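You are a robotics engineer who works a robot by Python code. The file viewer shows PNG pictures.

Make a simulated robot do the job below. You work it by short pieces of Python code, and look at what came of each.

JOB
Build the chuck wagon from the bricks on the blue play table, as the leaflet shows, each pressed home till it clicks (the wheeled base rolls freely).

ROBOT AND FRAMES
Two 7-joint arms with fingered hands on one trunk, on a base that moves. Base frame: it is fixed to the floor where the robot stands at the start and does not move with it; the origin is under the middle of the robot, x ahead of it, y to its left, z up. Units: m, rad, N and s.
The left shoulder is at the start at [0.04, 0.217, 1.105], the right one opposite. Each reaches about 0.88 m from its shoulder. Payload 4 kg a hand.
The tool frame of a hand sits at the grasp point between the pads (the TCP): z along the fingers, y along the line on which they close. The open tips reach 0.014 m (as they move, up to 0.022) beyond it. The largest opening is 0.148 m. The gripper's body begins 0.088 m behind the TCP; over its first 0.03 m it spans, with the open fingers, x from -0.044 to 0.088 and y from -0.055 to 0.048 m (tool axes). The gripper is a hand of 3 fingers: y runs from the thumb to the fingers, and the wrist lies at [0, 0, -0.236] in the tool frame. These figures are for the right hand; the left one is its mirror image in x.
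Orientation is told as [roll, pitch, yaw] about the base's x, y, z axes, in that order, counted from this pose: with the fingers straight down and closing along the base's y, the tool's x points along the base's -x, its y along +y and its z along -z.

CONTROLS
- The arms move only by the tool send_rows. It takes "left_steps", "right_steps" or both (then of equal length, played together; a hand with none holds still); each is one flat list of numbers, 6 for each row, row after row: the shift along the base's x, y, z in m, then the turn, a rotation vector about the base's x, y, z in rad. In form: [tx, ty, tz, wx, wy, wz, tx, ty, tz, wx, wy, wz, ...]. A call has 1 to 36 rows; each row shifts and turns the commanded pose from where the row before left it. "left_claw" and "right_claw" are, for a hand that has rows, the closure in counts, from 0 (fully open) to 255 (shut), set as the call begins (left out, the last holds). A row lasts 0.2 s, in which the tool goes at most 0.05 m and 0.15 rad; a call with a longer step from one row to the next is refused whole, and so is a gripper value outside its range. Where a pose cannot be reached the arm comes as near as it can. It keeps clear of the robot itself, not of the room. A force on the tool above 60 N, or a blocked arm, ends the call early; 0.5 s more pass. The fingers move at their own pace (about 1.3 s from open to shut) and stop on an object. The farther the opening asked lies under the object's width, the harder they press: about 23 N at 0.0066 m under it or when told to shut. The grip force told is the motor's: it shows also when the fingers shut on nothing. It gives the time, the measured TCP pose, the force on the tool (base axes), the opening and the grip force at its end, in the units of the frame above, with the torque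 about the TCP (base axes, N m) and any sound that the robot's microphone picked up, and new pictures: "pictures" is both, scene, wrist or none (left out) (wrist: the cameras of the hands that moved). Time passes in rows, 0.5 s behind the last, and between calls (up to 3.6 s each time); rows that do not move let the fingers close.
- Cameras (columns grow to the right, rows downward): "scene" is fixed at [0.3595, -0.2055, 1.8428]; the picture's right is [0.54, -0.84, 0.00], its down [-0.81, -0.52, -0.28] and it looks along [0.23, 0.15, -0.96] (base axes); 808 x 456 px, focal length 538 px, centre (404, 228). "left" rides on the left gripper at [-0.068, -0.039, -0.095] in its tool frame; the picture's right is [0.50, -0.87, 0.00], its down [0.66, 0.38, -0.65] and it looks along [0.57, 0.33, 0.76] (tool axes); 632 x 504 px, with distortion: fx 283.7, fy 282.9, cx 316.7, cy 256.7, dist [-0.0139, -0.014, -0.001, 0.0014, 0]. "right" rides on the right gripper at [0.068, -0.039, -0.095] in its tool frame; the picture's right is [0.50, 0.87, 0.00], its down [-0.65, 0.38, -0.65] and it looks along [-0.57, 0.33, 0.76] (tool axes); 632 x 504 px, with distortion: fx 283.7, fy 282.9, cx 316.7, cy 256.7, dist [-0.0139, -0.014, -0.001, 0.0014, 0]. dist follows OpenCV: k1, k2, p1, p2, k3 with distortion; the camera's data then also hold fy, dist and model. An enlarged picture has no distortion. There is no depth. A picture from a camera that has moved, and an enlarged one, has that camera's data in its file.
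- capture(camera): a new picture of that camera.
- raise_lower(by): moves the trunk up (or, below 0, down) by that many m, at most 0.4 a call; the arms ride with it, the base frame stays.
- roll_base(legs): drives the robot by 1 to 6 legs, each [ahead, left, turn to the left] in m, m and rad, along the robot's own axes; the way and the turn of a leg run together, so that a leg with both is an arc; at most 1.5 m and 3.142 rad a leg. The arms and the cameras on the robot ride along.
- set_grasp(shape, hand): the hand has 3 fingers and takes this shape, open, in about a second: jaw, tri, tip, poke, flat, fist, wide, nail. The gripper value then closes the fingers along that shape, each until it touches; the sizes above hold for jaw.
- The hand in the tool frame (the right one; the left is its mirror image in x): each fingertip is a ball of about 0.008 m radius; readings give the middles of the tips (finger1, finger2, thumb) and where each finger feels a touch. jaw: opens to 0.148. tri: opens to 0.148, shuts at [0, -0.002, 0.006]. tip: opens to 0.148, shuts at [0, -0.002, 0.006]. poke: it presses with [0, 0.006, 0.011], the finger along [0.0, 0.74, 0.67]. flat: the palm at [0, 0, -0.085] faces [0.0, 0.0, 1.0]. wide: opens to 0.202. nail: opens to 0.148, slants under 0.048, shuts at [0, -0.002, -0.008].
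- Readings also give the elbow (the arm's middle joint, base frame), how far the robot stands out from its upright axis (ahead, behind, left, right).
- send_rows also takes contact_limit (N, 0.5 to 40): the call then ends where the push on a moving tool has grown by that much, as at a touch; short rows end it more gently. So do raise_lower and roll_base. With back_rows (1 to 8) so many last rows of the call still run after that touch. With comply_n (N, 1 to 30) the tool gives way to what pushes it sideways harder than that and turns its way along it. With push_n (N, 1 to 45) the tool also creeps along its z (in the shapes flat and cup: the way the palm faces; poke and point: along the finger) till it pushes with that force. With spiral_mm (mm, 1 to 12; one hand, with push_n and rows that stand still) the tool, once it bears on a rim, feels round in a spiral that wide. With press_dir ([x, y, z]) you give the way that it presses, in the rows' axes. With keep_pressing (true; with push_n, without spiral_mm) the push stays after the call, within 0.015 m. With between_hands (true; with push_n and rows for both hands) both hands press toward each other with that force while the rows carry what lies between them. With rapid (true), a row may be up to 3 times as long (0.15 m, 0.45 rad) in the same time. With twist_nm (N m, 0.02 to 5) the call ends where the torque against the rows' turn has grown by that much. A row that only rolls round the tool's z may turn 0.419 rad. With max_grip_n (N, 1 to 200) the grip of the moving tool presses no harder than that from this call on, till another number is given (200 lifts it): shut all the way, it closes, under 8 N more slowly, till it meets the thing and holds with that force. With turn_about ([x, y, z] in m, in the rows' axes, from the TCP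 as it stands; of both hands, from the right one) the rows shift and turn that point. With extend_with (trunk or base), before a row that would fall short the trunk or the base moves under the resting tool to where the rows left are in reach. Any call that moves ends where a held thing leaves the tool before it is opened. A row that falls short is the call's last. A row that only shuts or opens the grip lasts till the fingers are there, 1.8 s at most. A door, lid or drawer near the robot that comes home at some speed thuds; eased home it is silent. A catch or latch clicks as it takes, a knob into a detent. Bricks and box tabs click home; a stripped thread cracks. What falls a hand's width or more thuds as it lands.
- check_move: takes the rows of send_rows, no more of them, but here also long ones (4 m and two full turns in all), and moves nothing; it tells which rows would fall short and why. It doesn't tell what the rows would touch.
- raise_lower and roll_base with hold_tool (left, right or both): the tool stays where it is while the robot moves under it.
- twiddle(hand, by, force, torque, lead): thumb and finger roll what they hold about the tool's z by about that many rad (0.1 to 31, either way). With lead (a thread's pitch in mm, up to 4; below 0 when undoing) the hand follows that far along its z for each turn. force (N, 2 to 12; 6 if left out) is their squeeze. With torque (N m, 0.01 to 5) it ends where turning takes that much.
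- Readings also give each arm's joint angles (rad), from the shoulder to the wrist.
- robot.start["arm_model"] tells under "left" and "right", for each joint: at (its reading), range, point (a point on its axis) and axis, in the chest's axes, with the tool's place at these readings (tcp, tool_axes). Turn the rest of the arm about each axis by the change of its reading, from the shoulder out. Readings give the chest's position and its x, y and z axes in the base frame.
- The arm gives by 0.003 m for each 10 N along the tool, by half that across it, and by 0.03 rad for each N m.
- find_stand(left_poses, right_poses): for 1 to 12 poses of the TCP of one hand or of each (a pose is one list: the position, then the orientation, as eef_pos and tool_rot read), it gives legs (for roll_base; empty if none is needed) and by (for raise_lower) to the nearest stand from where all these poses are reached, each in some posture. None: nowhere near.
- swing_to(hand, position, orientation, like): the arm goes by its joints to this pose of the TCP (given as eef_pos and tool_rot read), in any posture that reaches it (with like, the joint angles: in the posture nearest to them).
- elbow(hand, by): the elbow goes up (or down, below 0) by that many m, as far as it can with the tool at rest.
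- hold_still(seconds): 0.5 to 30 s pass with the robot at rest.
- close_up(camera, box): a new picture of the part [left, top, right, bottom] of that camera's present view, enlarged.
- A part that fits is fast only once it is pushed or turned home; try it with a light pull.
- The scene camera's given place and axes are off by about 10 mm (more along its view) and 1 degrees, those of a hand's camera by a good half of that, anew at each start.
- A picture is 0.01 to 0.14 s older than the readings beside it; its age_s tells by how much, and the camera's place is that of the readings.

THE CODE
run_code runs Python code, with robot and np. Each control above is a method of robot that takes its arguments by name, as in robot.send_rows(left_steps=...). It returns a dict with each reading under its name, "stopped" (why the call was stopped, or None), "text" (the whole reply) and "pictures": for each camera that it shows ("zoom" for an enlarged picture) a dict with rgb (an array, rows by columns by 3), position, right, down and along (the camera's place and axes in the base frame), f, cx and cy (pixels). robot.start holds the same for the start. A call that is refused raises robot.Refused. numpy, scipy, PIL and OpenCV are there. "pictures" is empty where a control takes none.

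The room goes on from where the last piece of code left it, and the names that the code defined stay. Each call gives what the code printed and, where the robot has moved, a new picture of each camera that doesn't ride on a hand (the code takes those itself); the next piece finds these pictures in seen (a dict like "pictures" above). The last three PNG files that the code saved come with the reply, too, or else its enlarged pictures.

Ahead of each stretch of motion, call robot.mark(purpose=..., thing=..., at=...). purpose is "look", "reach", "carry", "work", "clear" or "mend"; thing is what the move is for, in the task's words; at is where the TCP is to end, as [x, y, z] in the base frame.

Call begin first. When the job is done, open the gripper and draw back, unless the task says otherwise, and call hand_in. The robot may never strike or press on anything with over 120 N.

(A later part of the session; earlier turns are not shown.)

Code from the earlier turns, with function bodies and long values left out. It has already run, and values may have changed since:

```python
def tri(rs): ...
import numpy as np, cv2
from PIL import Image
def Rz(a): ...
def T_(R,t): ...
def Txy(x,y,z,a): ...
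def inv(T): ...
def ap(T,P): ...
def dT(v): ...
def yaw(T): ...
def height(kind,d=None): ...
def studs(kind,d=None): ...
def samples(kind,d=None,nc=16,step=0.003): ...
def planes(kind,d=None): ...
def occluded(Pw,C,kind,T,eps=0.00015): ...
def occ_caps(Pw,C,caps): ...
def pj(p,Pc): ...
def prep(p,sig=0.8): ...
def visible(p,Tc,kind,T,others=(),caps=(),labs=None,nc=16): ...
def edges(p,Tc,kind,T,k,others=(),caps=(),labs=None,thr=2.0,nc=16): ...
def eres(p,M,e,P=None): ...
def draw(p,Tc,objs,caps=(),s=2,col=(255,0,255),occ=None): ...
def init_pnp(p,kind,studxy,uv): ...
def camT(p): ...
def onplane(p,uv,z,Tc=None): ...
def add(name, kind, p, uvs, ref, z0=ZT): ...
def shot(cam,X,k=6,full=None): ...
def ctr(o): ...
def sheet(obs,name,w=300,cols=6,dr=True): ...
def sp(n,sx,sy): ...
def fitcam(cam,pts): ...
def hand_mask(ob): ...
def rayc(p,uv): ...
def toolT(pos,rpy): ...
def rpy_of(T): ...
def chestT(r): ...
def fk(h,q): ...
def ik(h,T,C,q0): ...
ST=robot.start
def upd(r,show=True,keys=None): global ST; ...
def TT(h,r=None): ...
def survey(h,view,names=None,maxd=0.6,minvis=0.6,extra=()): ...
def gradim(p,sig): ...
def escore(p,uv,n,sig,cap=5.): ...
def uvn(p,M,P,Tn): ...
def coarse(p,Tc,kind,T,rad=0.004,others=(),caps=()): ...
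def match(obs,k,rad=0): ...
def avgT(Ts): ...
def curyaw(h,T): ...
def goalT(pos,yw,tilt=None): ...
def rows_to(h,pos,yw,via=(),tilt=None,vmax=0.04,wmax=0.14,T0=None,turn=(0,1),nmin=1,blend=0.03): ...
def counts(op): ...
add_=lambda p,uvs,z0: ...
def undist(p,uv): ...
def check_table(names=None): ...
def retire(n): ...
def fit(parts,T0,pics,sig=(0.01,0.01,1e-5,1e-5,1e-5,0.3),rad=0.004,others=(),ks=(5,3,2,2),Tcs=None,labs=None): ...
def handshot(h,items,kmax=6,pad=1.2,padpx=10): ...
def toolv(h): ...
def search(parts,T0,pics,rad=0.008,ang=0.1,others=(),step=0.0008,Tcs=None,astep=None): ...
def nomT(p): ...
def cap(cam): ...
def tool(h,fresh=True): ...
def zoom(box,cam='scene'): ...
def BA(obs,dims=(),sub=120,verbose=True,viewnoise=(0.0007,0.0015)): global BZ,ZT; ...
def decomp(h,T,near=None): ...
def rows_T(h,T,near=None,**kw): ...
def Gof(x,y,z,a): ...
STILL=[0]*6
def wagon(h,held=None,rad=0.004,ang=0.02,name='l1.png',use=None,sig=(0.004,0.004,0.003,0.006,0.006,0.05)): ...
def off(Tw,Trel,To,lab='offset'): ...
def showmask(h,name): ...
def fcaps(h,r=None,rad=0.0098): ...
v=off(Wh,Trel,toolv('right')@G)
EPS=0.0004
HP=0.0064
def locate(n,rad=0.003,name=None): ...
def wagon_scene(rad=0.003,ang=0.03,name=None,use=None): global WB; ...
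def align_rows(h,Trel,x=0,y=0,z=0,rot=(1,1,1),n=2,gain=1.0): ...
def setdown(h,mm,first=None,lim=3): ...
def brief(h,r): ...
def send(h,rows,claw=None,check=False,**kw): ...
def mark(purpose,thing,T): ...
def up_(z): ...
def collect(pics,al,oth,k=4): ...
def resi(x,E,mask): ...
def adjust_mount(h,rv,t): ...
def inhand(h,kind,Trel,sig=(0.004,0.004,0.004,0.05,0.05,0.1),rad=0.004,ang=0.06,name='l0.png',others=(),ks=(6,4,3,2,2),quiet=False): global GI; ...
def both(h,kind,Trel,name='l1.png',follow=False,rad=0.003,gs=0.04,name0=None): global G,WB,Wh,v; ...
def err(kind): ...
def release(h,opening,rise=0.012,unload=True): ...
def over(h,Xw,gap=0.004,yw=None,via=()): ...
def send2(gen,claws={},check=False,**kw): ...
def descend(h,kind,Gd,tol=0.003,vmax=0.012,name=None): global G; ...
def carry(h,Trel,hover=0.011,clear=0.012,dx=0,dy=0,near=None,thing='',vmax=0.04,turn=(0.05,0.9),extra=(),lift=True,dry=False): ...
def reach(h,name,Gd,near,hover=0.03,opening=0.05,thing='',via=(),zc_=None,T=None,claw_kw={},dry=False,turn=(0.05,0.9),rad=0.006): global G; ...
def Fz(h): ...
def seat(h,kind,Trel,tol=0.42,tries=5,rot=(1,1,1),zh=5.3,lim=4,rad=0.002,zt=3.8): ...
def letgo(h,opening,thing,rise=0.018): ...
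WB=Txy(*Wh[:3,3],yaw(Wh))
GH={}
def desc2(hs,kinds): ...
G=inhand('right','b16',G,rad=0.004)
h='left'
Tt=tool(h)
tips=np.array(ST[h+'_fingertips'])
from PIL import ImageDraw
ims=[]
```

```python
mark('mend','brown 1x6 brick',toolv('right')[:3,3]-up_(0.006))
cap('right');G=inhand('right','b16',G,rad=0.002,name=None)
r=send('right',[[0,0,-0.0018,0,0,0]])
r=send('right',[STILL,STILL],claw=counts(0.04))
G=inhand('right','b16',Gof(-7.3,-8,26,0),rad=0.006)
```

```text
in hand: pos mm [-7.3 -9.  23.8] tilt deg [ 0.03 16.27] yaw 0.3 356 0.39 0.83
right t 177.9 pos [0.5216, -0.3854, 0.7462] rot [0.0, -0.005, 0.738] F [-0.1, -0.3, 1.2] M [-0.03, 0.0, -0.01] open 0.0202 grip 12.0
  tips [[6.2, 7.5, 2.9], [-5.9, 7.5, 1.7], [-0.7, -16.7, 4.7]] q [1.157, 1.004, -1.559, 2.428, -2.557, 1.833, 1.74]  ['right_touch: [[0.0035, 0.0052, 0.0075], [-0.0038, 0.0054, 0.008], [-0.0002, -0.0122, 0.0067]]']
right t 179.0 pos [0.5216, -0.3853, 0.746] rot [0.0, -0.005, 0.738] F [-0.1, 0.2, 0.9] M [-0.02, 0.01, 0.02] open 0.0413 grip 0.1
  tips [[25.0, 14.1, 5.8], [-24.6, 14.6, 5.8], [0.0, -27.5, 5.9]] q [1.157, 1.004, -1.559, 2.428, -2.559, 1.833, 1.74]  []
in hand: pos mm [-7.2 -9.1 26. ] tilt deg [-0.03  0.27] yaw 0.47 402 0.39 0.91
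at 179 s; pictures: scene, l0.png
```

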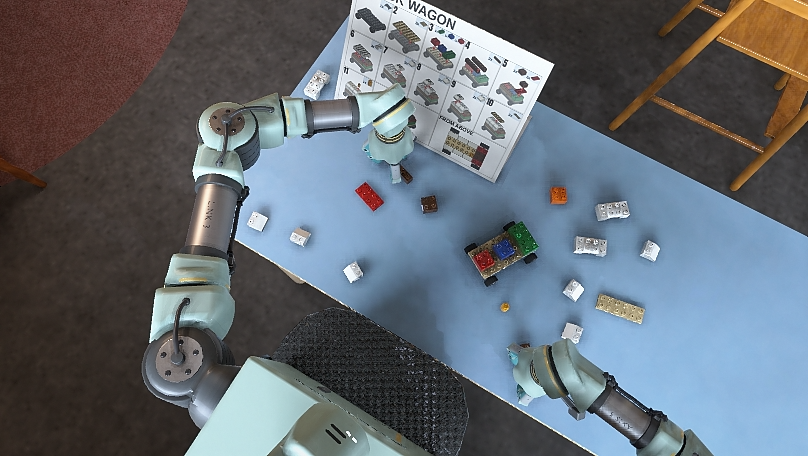

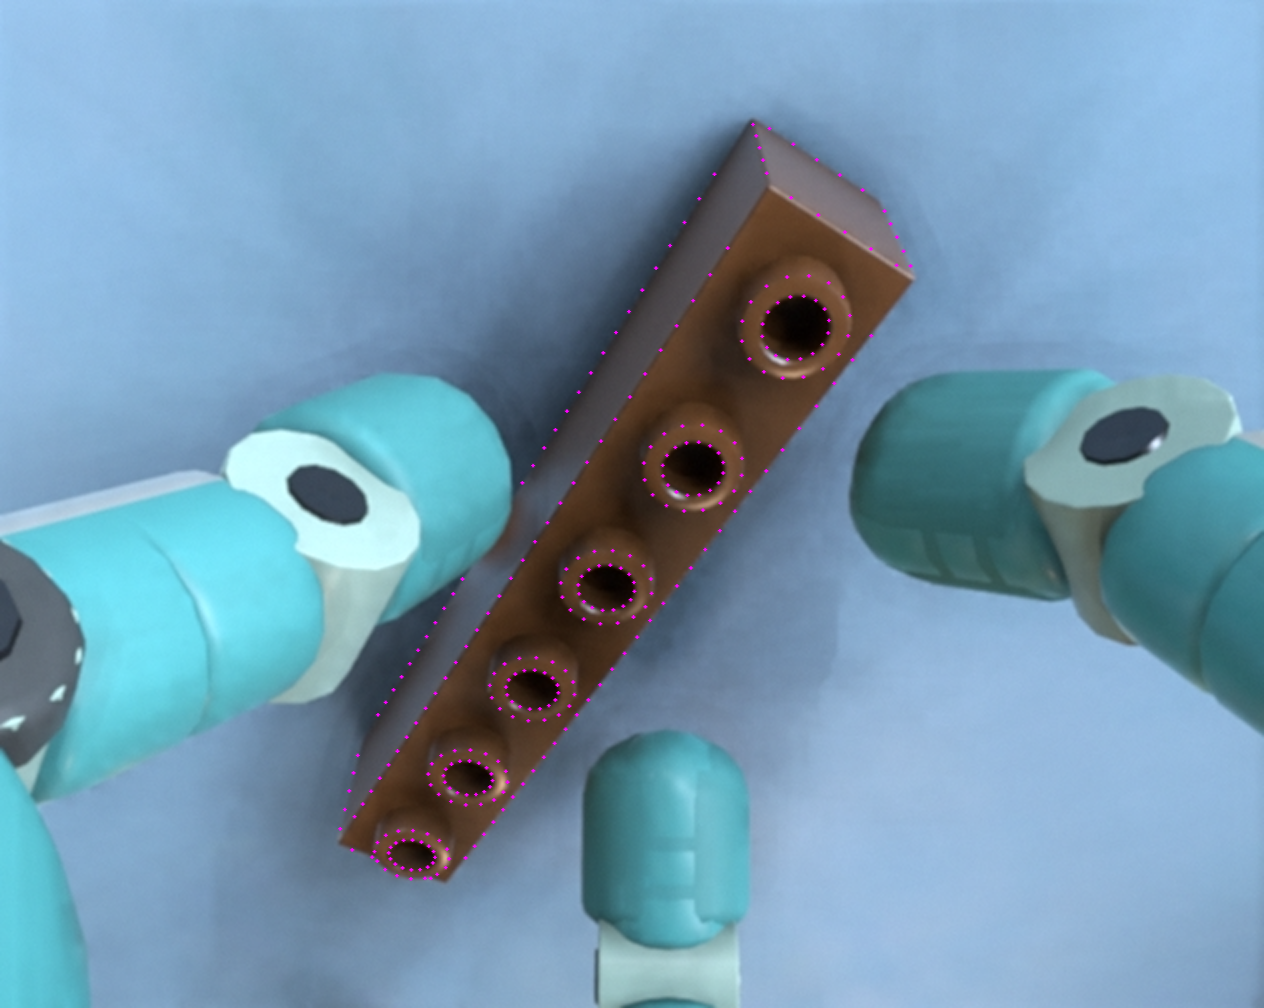

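```python
A=adjust_mount('left',[0,0,0],[0,0.001,0]);GH['left']=A@GH['left']
GH['right']=G
GD={'right':Gof(-8,-5.2,21.3,0),'left':Gof(8,-5.2,21.3,0)}
cap('left')
desc2(['left','right'],{'left':'b16','right':'b16'})
r=send('right',[STILL],claw=counts(0.016),max_grip_n=6)
G=inhand('right','b16',GH['right'],rad=0.003)
```

```text
left t 179.8 pos [0.7478, 0.0865, 0.7406] rot [-0.002, 0.002, 1.314] F [0.4, 0.0, -0.2] M [0.0, -0.01, 0.0] open 0.0444 grip 0.1
  tips [[-25.5, 14.6, 5.9], [25.5, 16.5, 6.5], [0.1, -29.8, 5.8]] q [1.408, 0.609, -1.684, 1.408, -2.147, 1.599, 0.035]  []
right t 179.8 pos [0.5261, -0.3905, 0.7416] rot [0.002, 0.004, 0.729] F [0.7, 0.0, -0.7] M [0.0, 0.01, -0.01] open 0.0413 grip 0.1
  tips [[25.0, 14.1, 5.8], [-24.6, 14.6, 5.8], [0.0, -27.5, 5.9]] q [1.148, 1.007, -1.559, 2.407, -2.552, 1.824, 1.73]  []
in hand: pos mm [ 8.2 -5.6 20.5] tilt deg [ 0.16 -0.2 ] yaw 0.25 407 0.28 0.87
in hand: pos mm [-8.1 -4.9 21.4] tilt deg [0.43 0.28] yaw -0.12 405 0.38 0.9
right t 181.0 pos [0.5262, -0.3905, 0.7416] rot [0.001, 0.004, 0.729] F [0.3, 0.6, -0.2] M [0.0, -0.03, -0.02] open 0.0221 grip 5.5
  tips [[11.6, 7.9, 3.6], [-10.5, 7.7, 4.5], [-0.2, -19.1, 4.3]] q [1.148, 1.007, -1.559, 2.407, -2.552, 1.824, 1.731]  ['right_touch: [[0.0113, 0.0031, 0.0037], [-0.0116, 0.003, 0.0049], [0.0004, -0.0131, 0.0056]]']
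in hand: pos mm [-7.9 -4.7 20.3] tilt deg [ 0.41 -1.84] yaw 0.55 386 0.34 0.91
at 181 s; pictures: scene, l1.png, l0.png
```

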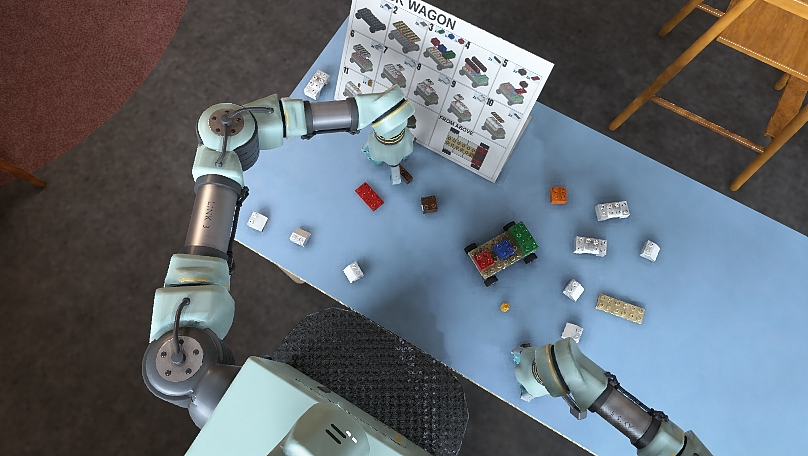

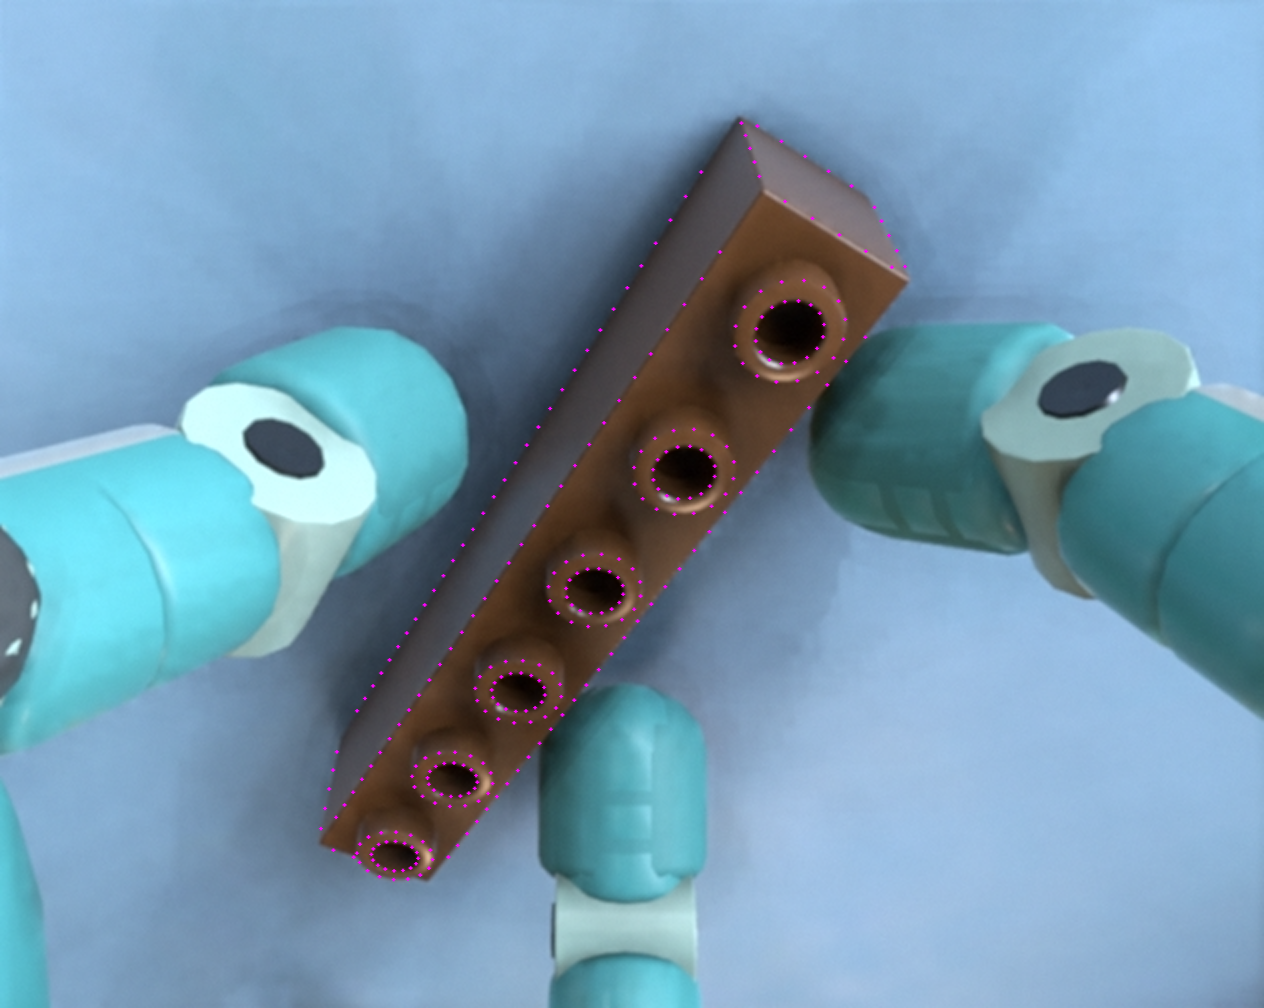

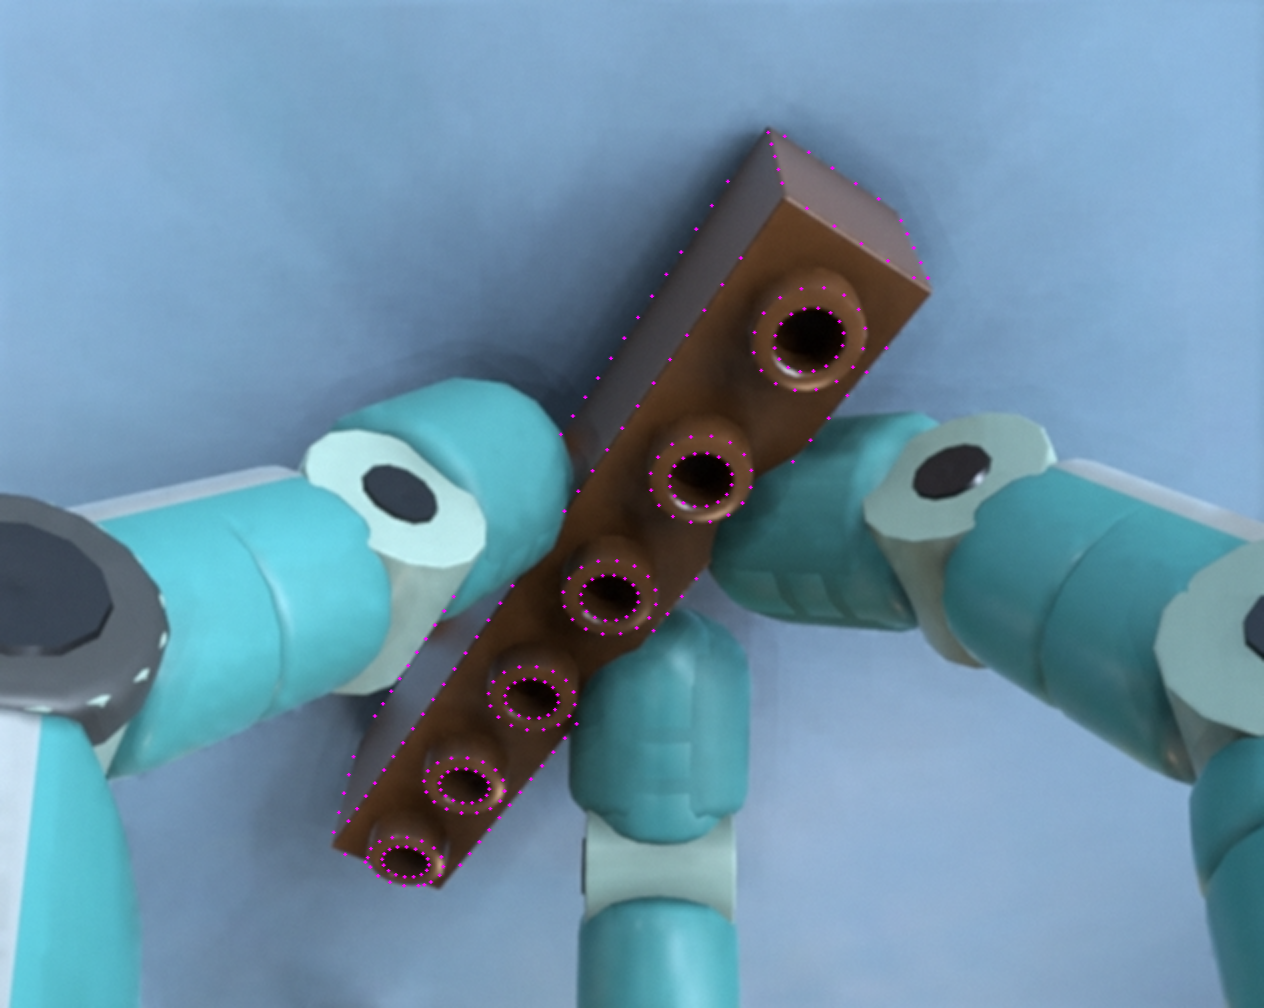

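```python
wagon_scene(rad=0.004)
Trel=Txy(-0.016,0.024,HP+EPS,np.pi)
rows=carry('right',Trel,hover=0.014,dx=-0.0045,dy=0.005,near=np.radians(-27),clear=0.010,dry=True)
mark('carry','brown 1x6 brick',WB@Trel@inv(G))
r=send2({'right':lambda n:rows,'left':lambda n:np.zeros((1,6))},{'left':counts(0.016)},max_grip_n=6)
Gr=G;GH['left']=inhand('left','b16',GH['left'],rad=0.003,name='l0.png');G=Gr
both('right','b16',Trel,rad=0.004)
```

```text
wagon(scene) [ 0.7033 -0.221   0.7505] -27.33 moved [ 0.6 -2.3 -0.5] score 0.64 0.25 0.95
goal (array([ 0.6939, -0.1775,  0.7915]), np.float64(-0.46762511031063314), array([-0.0255,  0.0209,  0.0001])) 13
right t 184.9 pos [0.6944, -0.1765, 0.7918] rot [-0.035, -0.004, -0.466] F [0.4, 0.0, 3.9] M [-0.03, 0.04, 0.0] open 0.0219 grip 6.0
  tips [[11.6, 7.9, 3.6], [-10.5, 7.7, 4.5], [-0.2, -19.1, 4.3]] q [1.262, 0.271, -1.349, 1.593, -2.62, 2.164, 2.606]  ['right_touch: [[0.0109, 0.0022, 0.0048], [-0.0107, 0.0031, 0.005], [0.0007, -0.0146, 0.0092]]']
left t 184.9 pos [0.7489, 0.0866, 0.7399] rot [0.002, 0.004, 1.31] F [0.6, -0.5, 0.2] M [-0.02, 0.01, 0.04] open 0.0222 grip 5.9
  tips [[-10.9, 8.5, 3.7], [11.7, 9.3, 3.1], [0.2, -18.2, 5.2]] q [1.4, 0.604, -1.686, 1.403, -2.15, 1.592, 0.038]  ['left_touch: [[-0.0108, 0.0023, 0.006], [0.0121, 0.0026, 0.0065], [0.0005, -0.0115, 0.0062]]']
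in hand: pos mm [ 7.6 -3.6 19.9] tilt deg [ 0.22 -2.44] yaw 0.32 385 0.28 0.92
in hand: pos mm [-7.9 -4.7 20.6] tilt deg [-0.36 -1.76] yaw -0.65 386 0.41 0.82
wagon moved (own axes) mm [1.1825 0.6298 1.3261] rot deg [ 0.0428 -0.0697 -0.0026] {'n': 901, 'med': 0.38, 'inl': 0.83, 'sd': array([0.0483, 0.0512, 0.0755, 1.5915, 0.9881, 0.6278])}
offset mm [ 6.05 -4.9  12.86] deg [ 0.3  -0.26  1.18]
at 185 s; pictures: scene, l0.png, l1.png
```

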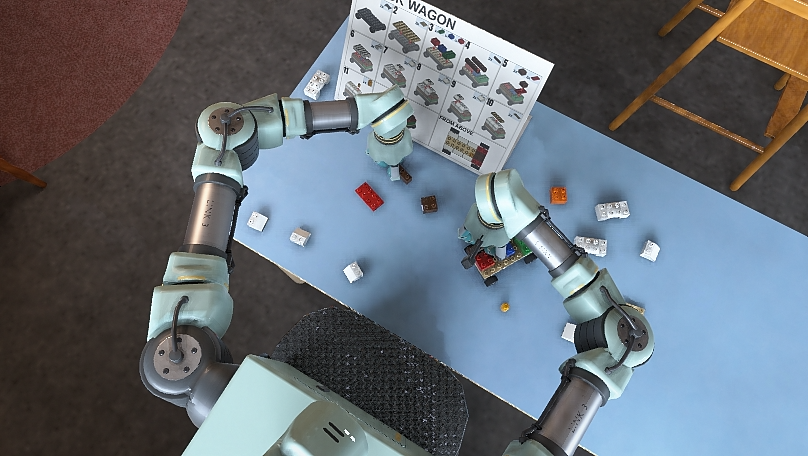

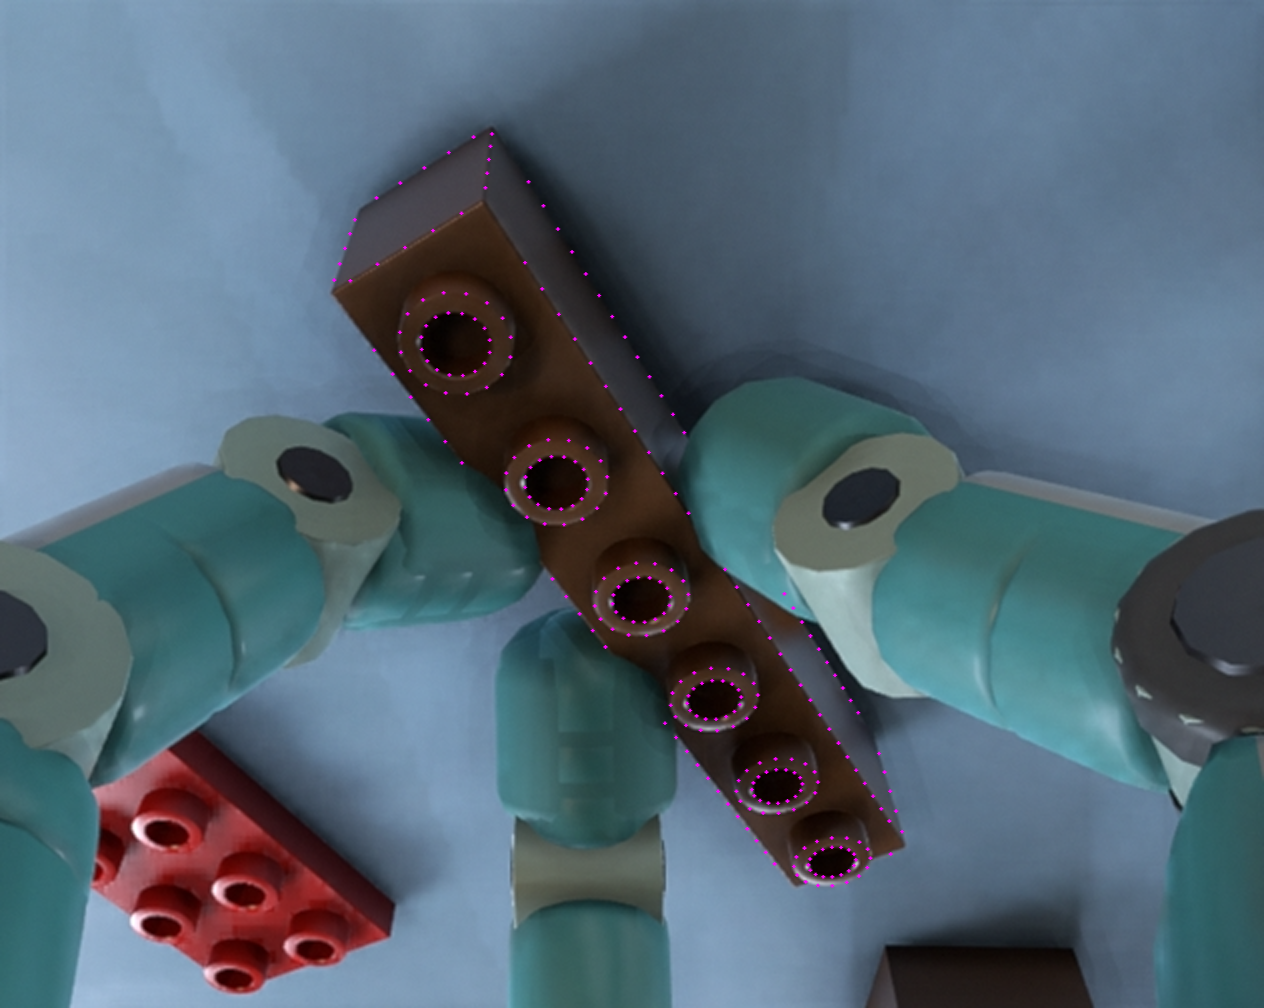

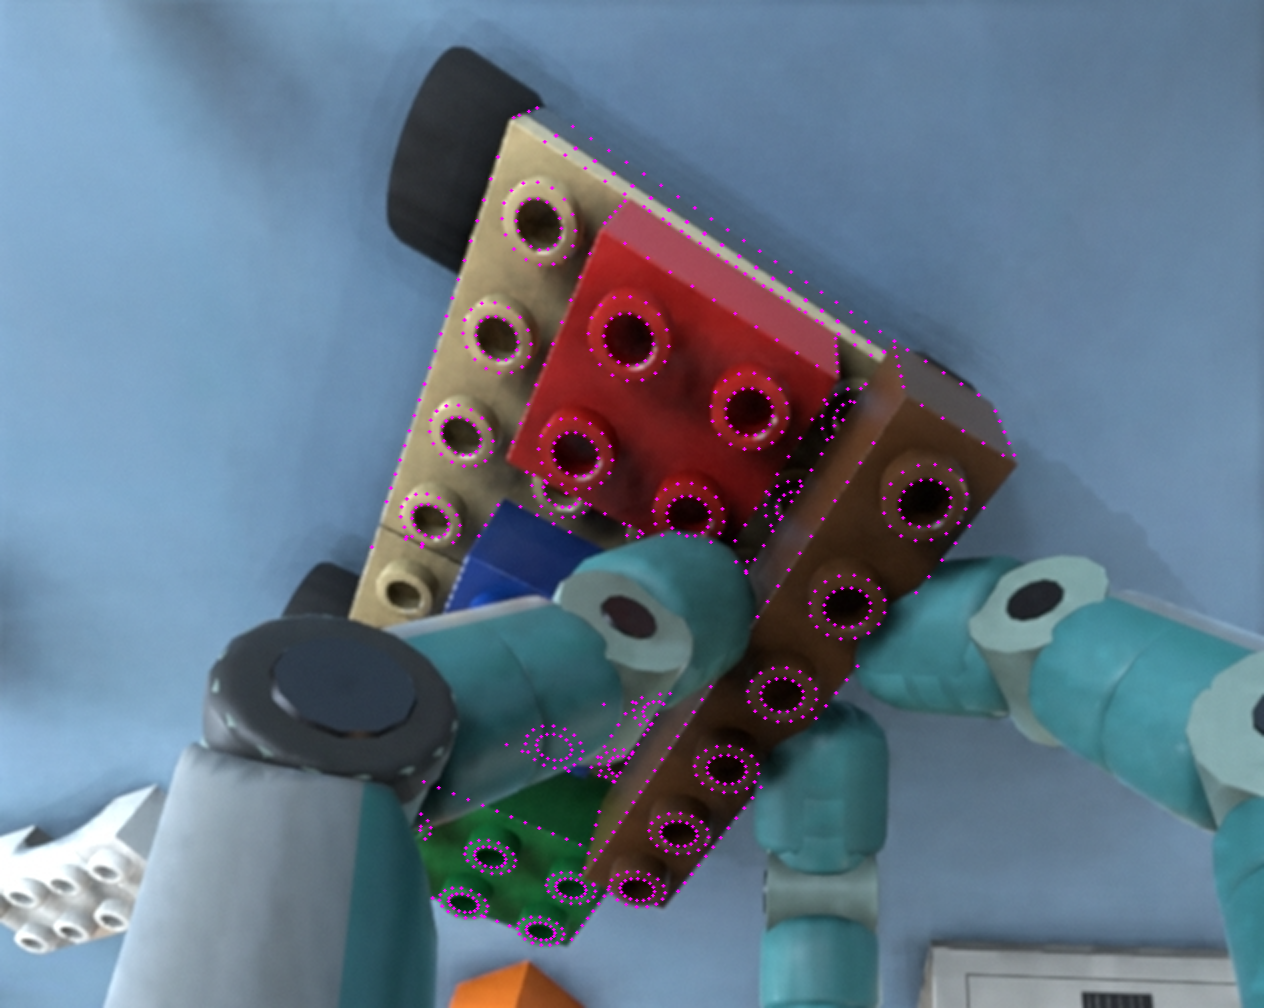

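```python
a=align_rows('right',Trel,1.0,-2.0,v[2],n=2)
r=send('right',[[0,0,0.003,0,0,0]]+a)
both('right','b16',Trel,rad=0.003)
```

```text
right t 186.3 pos [0.6963, -0.1821, 0.7932] rot [-0.032, -0.004, -0.486] F [1.0, 0.6, -0.5] M [-0.01, 0.02, 0.02] open 0.0225 grip 6.7
  tips [[11.1, 7.8, 2.9], [-10.0, 8.4, 3.7], [-0.2, -19.1, 6.1]] q [1.264, 0.283, -1.344, 1.602, -2.621, 2.164, 2.616]  ['right_touch: [[0.01, 0.002, 0.0047], [-0.0113, 0.0034, 0.0048], [-0.0009, -0.0124, 0.0048]]']
in hand: pos mm [-7.6 -4.9 20.2] tilt deg [-0.58 -2.08] yaw -0.84 382 0.42 0.8
wagon moved (own axes) mm [-0.4222  0.1127 -0.5682] rot deg [-0.005  0.088 -0.054] {'n': 891, 'med': 0.39, 'inl': 0.87, 'sd': array([0.0443, 0.0487, 0.0742, 1.6018, 0.9931, 0.6215])}
offset mm [ 1.05 -1.18 15.13] deg [-0.29 -0.26  0.31]
at 186 s; pictures: scene, l1.png
```

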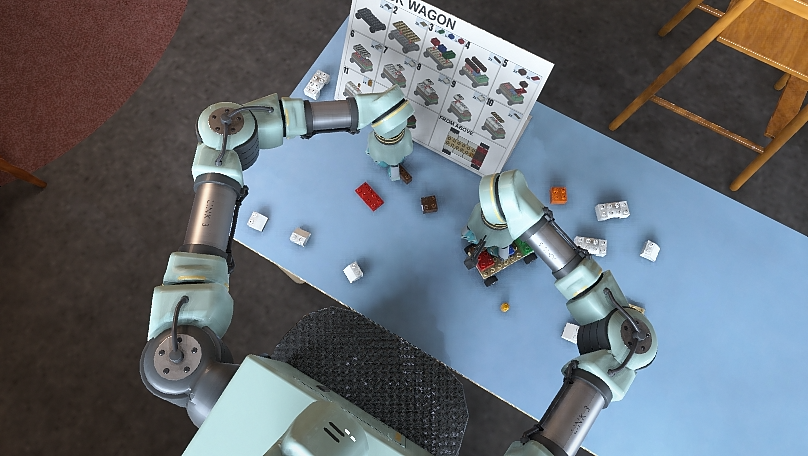

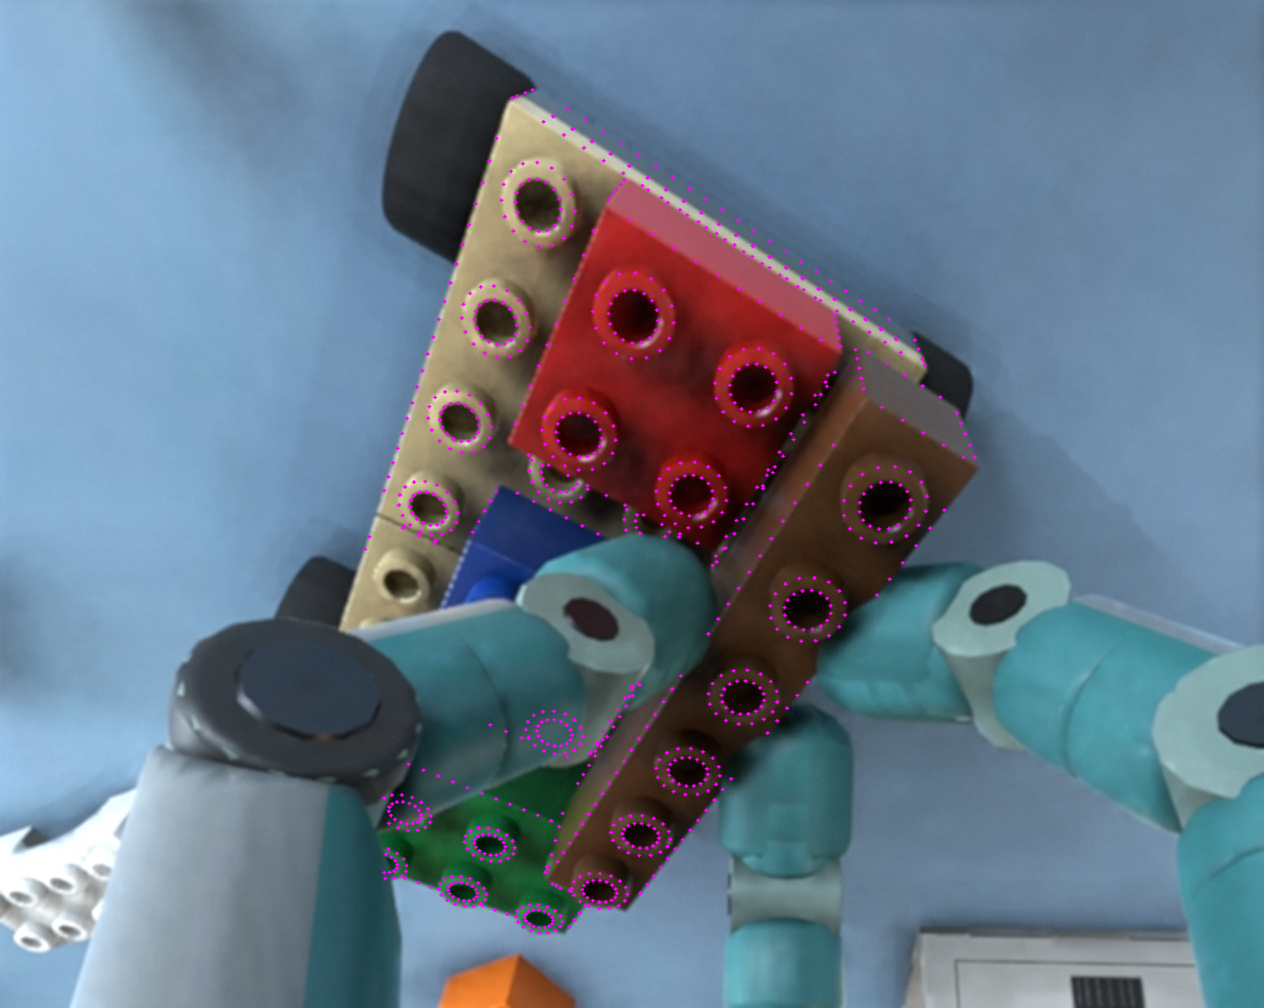

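```python
r=send('right',align_rows('right',Trel,0.4,-0.7,6.0,rot=(0,0.5,0.8),n=3),contact_limit=2.5)
both('right','b16',Trel,rad=0.003)
```

```text
right t 187.6 pos [0.6967, -0.1812, 0.7863] rot [-0.033, -0.002, -0.495] F [-0.3, 0.0, -1.0] M [0.02, -0.01, 0.0] open 0.0227 grip 6.2
  tips [[11.1, 7.8, 2.9], [-10.0, 8.4, 3.7], [-0.2, -19.1, 6.1]] q [1.246, 0.283, -1.346, 1.595, -2.63, 2.154, 2.623]  ['right_touch: [[0.012, 0.0024, 0.0037], [-0.0099, 0.003, 0.005], [0.0006, -0.0133, 0.0048]]']
in hand: pos mm [-7.8 -4.5 20.1] tilt deg [ 0.34 -3.52] yaw -0.47 378 0.36 0.85
wagon moved (own axes) mm [-0.9125  0.7688  0.7481] rot deg [0.0462 0.0811 0.0244] {'n': 897, 'med': 0.39, 'inl': 0.86, 'sd': array([0.0435, 0.0489, 0.0659, 1.5975, 0.9354, 0.6049])}
offset mm [ 0.67 -1.14  6.96] deg [-1.65  0.61 -0.52]
at 188 s; pictures: scene, l1.png
```

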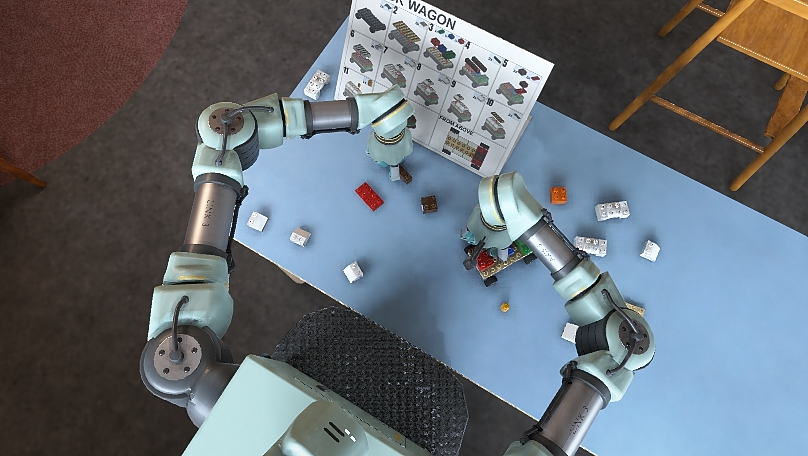

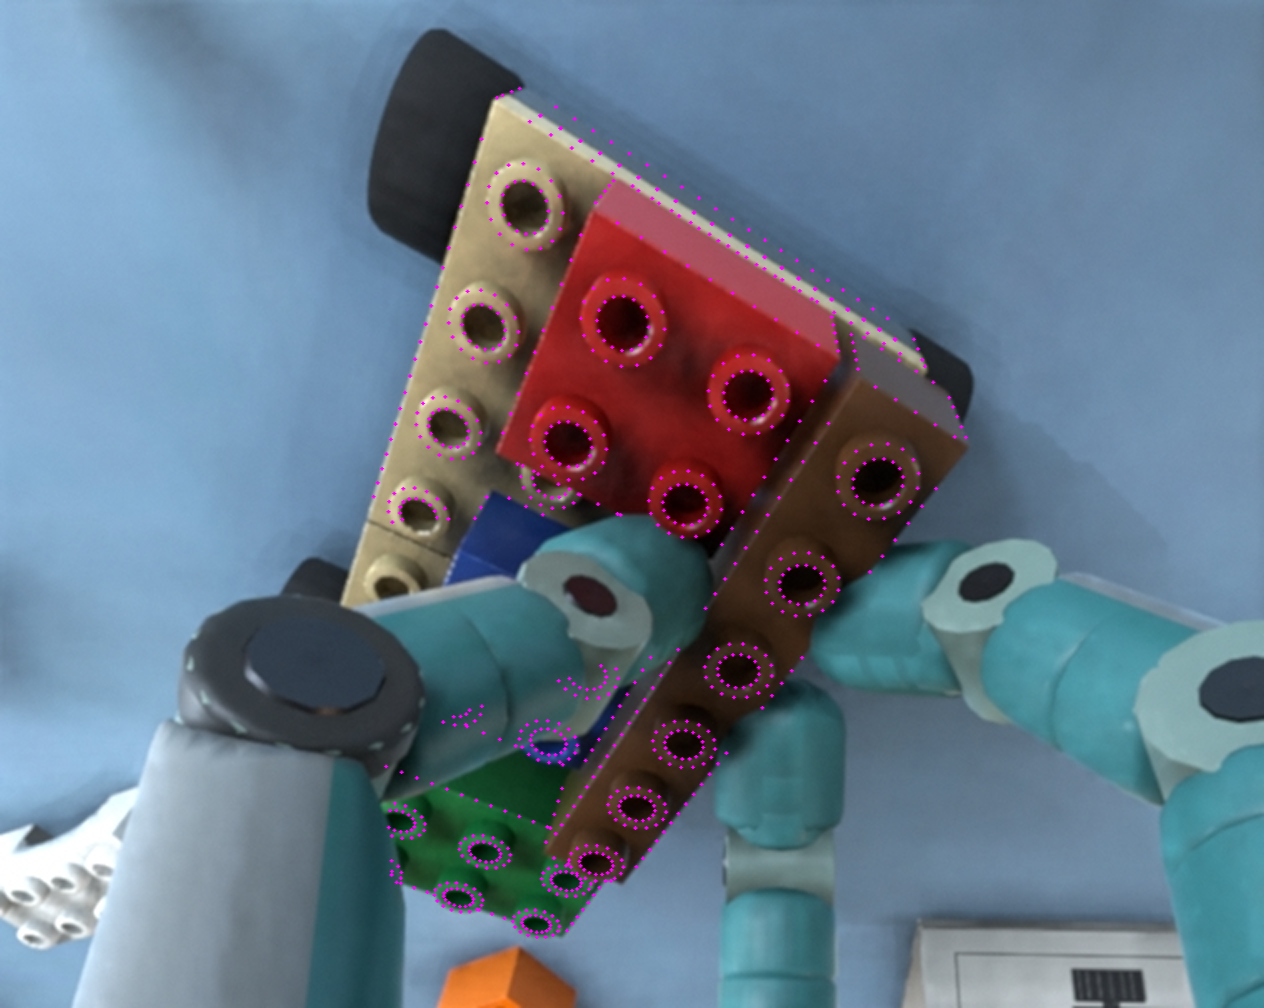

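```python
for i in range(3): both('right','b16',Trel,rad=0.001,name=None,name0='l0.png')
```

```text
in hand: pos mm [-7.9 -4.4 20.2] tilt deg [ 0.47 -3.63] yaw -0.44 368 0.37 0.85
wagon moved (own axes) mm [ 0.0151 -0.0231 -0.0547] rot deg [ 0.0176  0.0866 -0.0001] {'n': 876, 'med': 0.37, 'inl': 0.87, 'sd': array([0.0437, 0.0491, 0.0658, 1.6199, 0.927 , 0.6081])}
offset mm [ 0.58 -1.26  6.95] deg [-1.79  0.75 -0.54]
in hand: pos mm [-7.9 -4.4 20.2] tilt deg [ 0.4  -3.68] yaw -0.44 367 0.35 0.84
wagon moved (own axes) mm [-0.0006 -0.0017  0.0004] rot deg [0.0135 0.0901 0.0007] {'n': 885, 'med': 0.38, 'inl': 0.86, 'sd': array([0.0436, 0.0494, 0.0658, 1.6303, 0.9278, 0.6083])}
offset mm [ 0.62 -1.26  6.96] deg [-1.84  0.67 -0.54]
in hand: pos mm [-7.9 -4.4 20.2] tilt deg [ 0.47 -3.55] yaw -0.43 368 0.35 0.83
wagon moved (own axes) mm [0.0002 0.0073 0.003 ] rot deg [0.0176 0.09   0.0045] {'n': 882, 'med': 0.38, 'inl': 0.85, 'sd': array([0.0435, 0.049 , 0.0656, 1.6274, 0.9301, 0.6046])}
offset mm [ 0.57 -1.21  6.94] deg [-1.7   0.74 -0.56]
at 188 s; pictures: l0.png
```

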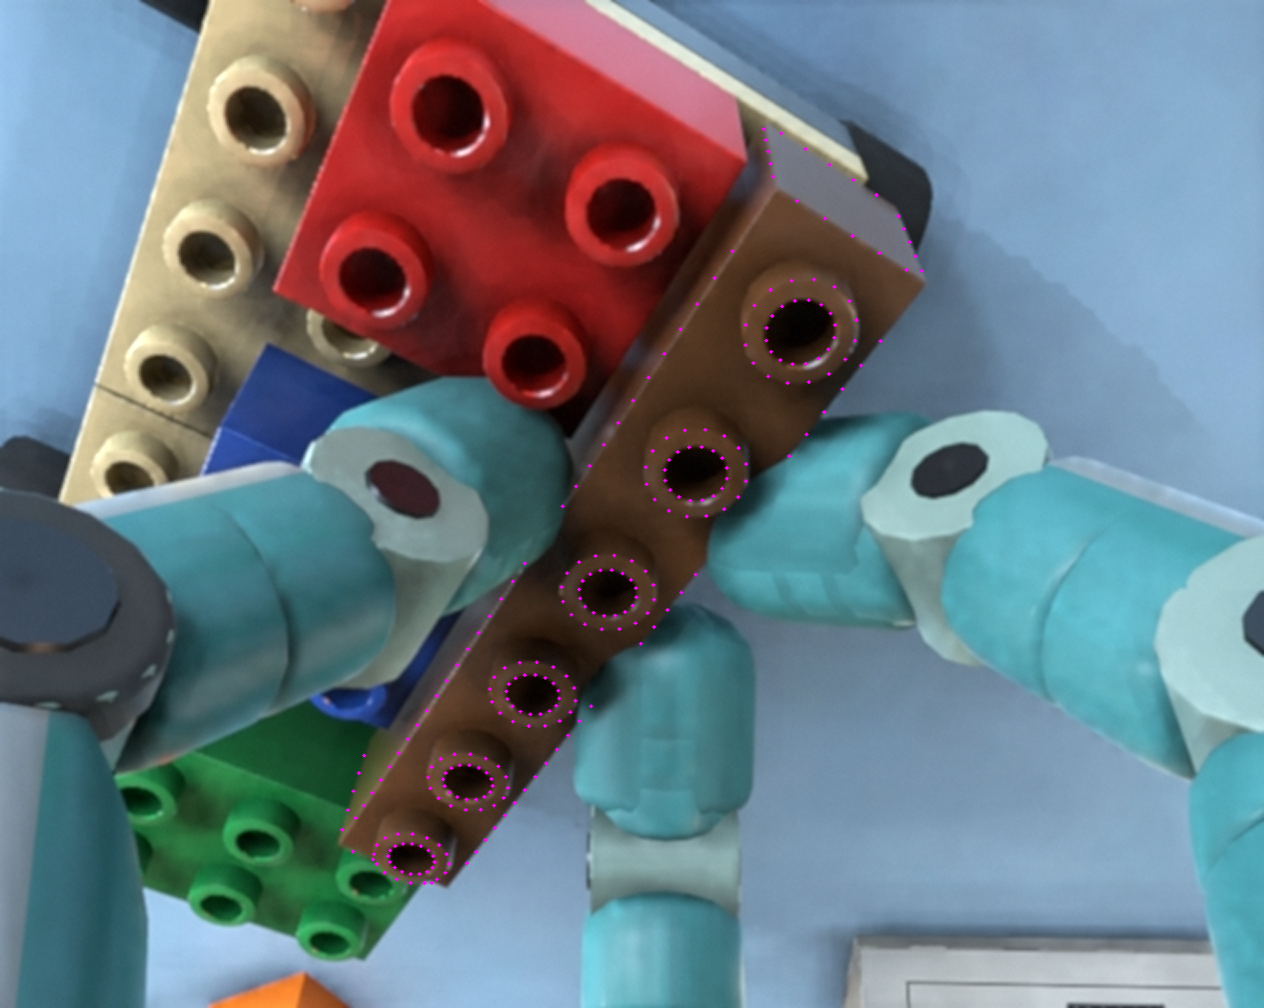

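```python
r=send('right',align_rows('right',Trel,0.1,-0.1,5.3,rot=(0.8,0.8,0.8),n=2,gain=0.85))
both('right','b16',Trel,rad=0.002)
```

```text
right t 188.5 pos [0.6968, -0.1832, 0.7833] rot [-0.051, 0.009, -0.485] F [0.0, -0.4, -0.4] M [0.01, -0.04, 0.02] open 0.0214 grip 6.1
  tips [[11.1, 7.8, 2.9], [-10.1, 7.6, 3.6], [-0.2, -19.1, 6.1]] q [1.253, 0.274, -1.356, 1.567, -2.616, 2.159, 2.599]  ['right_touch: [[0.0112, 0.0024, 0.005], [-0.0101, 0.0029, 0.0051], [-0.0001, -0.0133, 0.0056]]']
in hand: pos mm [-7.6 -4.5 20.5] tilt deg [-0.93 -2.89] yaw -0.39 359 0.37 0.88
wagon moved (own axes) mm [ 0.8525 -0.6016 -0.1642] rot deg [0.0996 0.0847 0.0404] {'n': 901, 'med': 0.38, 'inl': 0.87, 'sd': array([0.0422, 0.0484, 0.0653, 1.6022, 0.9513, 0.6037])}
offset mm [0.1  0.03 4.99] deg [ 0.18 -1.38 -0.18]
at 189 s; pictures: scene, l1.png
```

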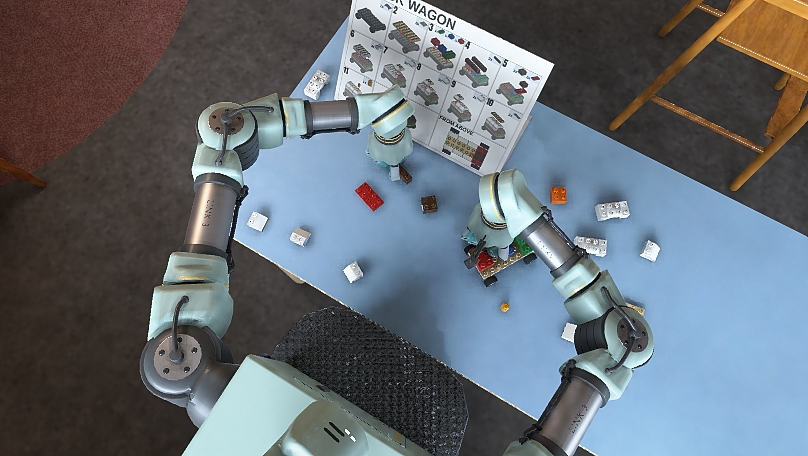

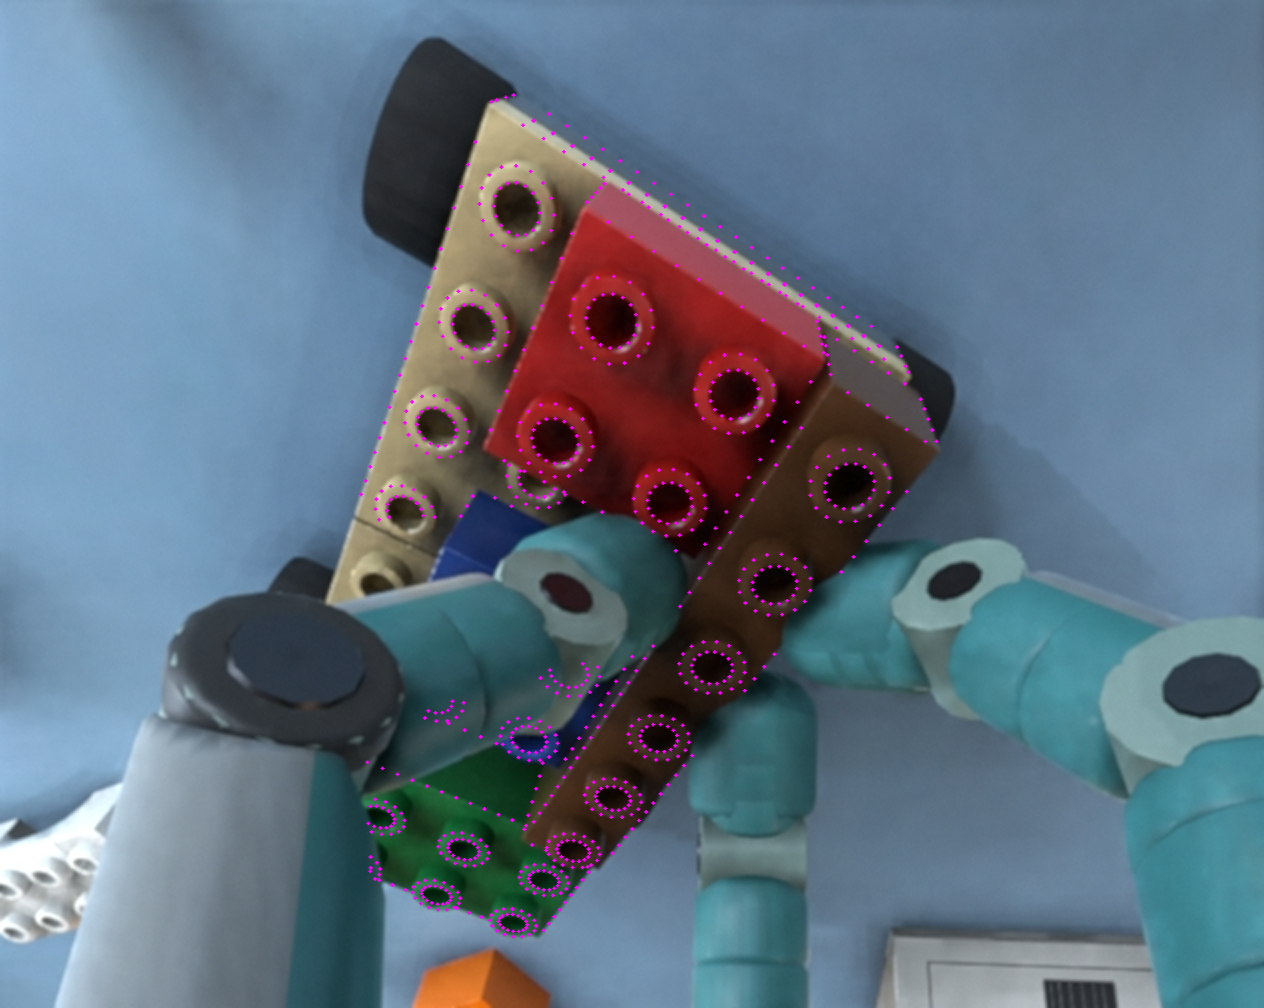

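```python
r=send('right',align_rows('right',Trel,0,0,2.6,rot=(0,0.3,0),n=3,gain=0.3),contact_limit=4)
both('right','b16',Trel,rad=0.002)
```

```text
right t 189.6 pos [0.6955, -0.182, 0.7821] rot [-0.051, -0.001, -0.487] F [-1.0, -0.8, 2.1] M [-0.04, 0.01, -0.02] open 0.0215 grip 5.9
  tips [[11.1, 7.8, 2.9], [-10.1, 7.6, 3.6], [-0.2, -19.1, 6.1]] q [1.251, 0.272, -1.36, 1.571, -2.625, 2.157, 2.606]  ['right_touch: [[0.0111, 0.0018, 0.0035], [-0.0096, 0.0034, 0.0035], [-0.0004, -0.0135, 0.0052]]']
in hand: pos mm [-7.7 -4.7 20.1] tilt deg [ 0.07 -2.1 ] yaw -0.55 368 0.34 0.86
wagon moved (own axes) mm [-0.7048 -0.0996  0.1635] rot deg [ 0.035  -0.0155 -0.0465] {'n': 889, 'med': 0.38, 'inl': 0.87, 'sd': array([0.0423, 0.0484, 0.0632, 1.5979, 0.9278, 0.6062])}
offset mm [0.09 0.1  3.73] deg [ 0.89  0.08 -0.02]
at 190 s; pictures: scene, l1.png
```

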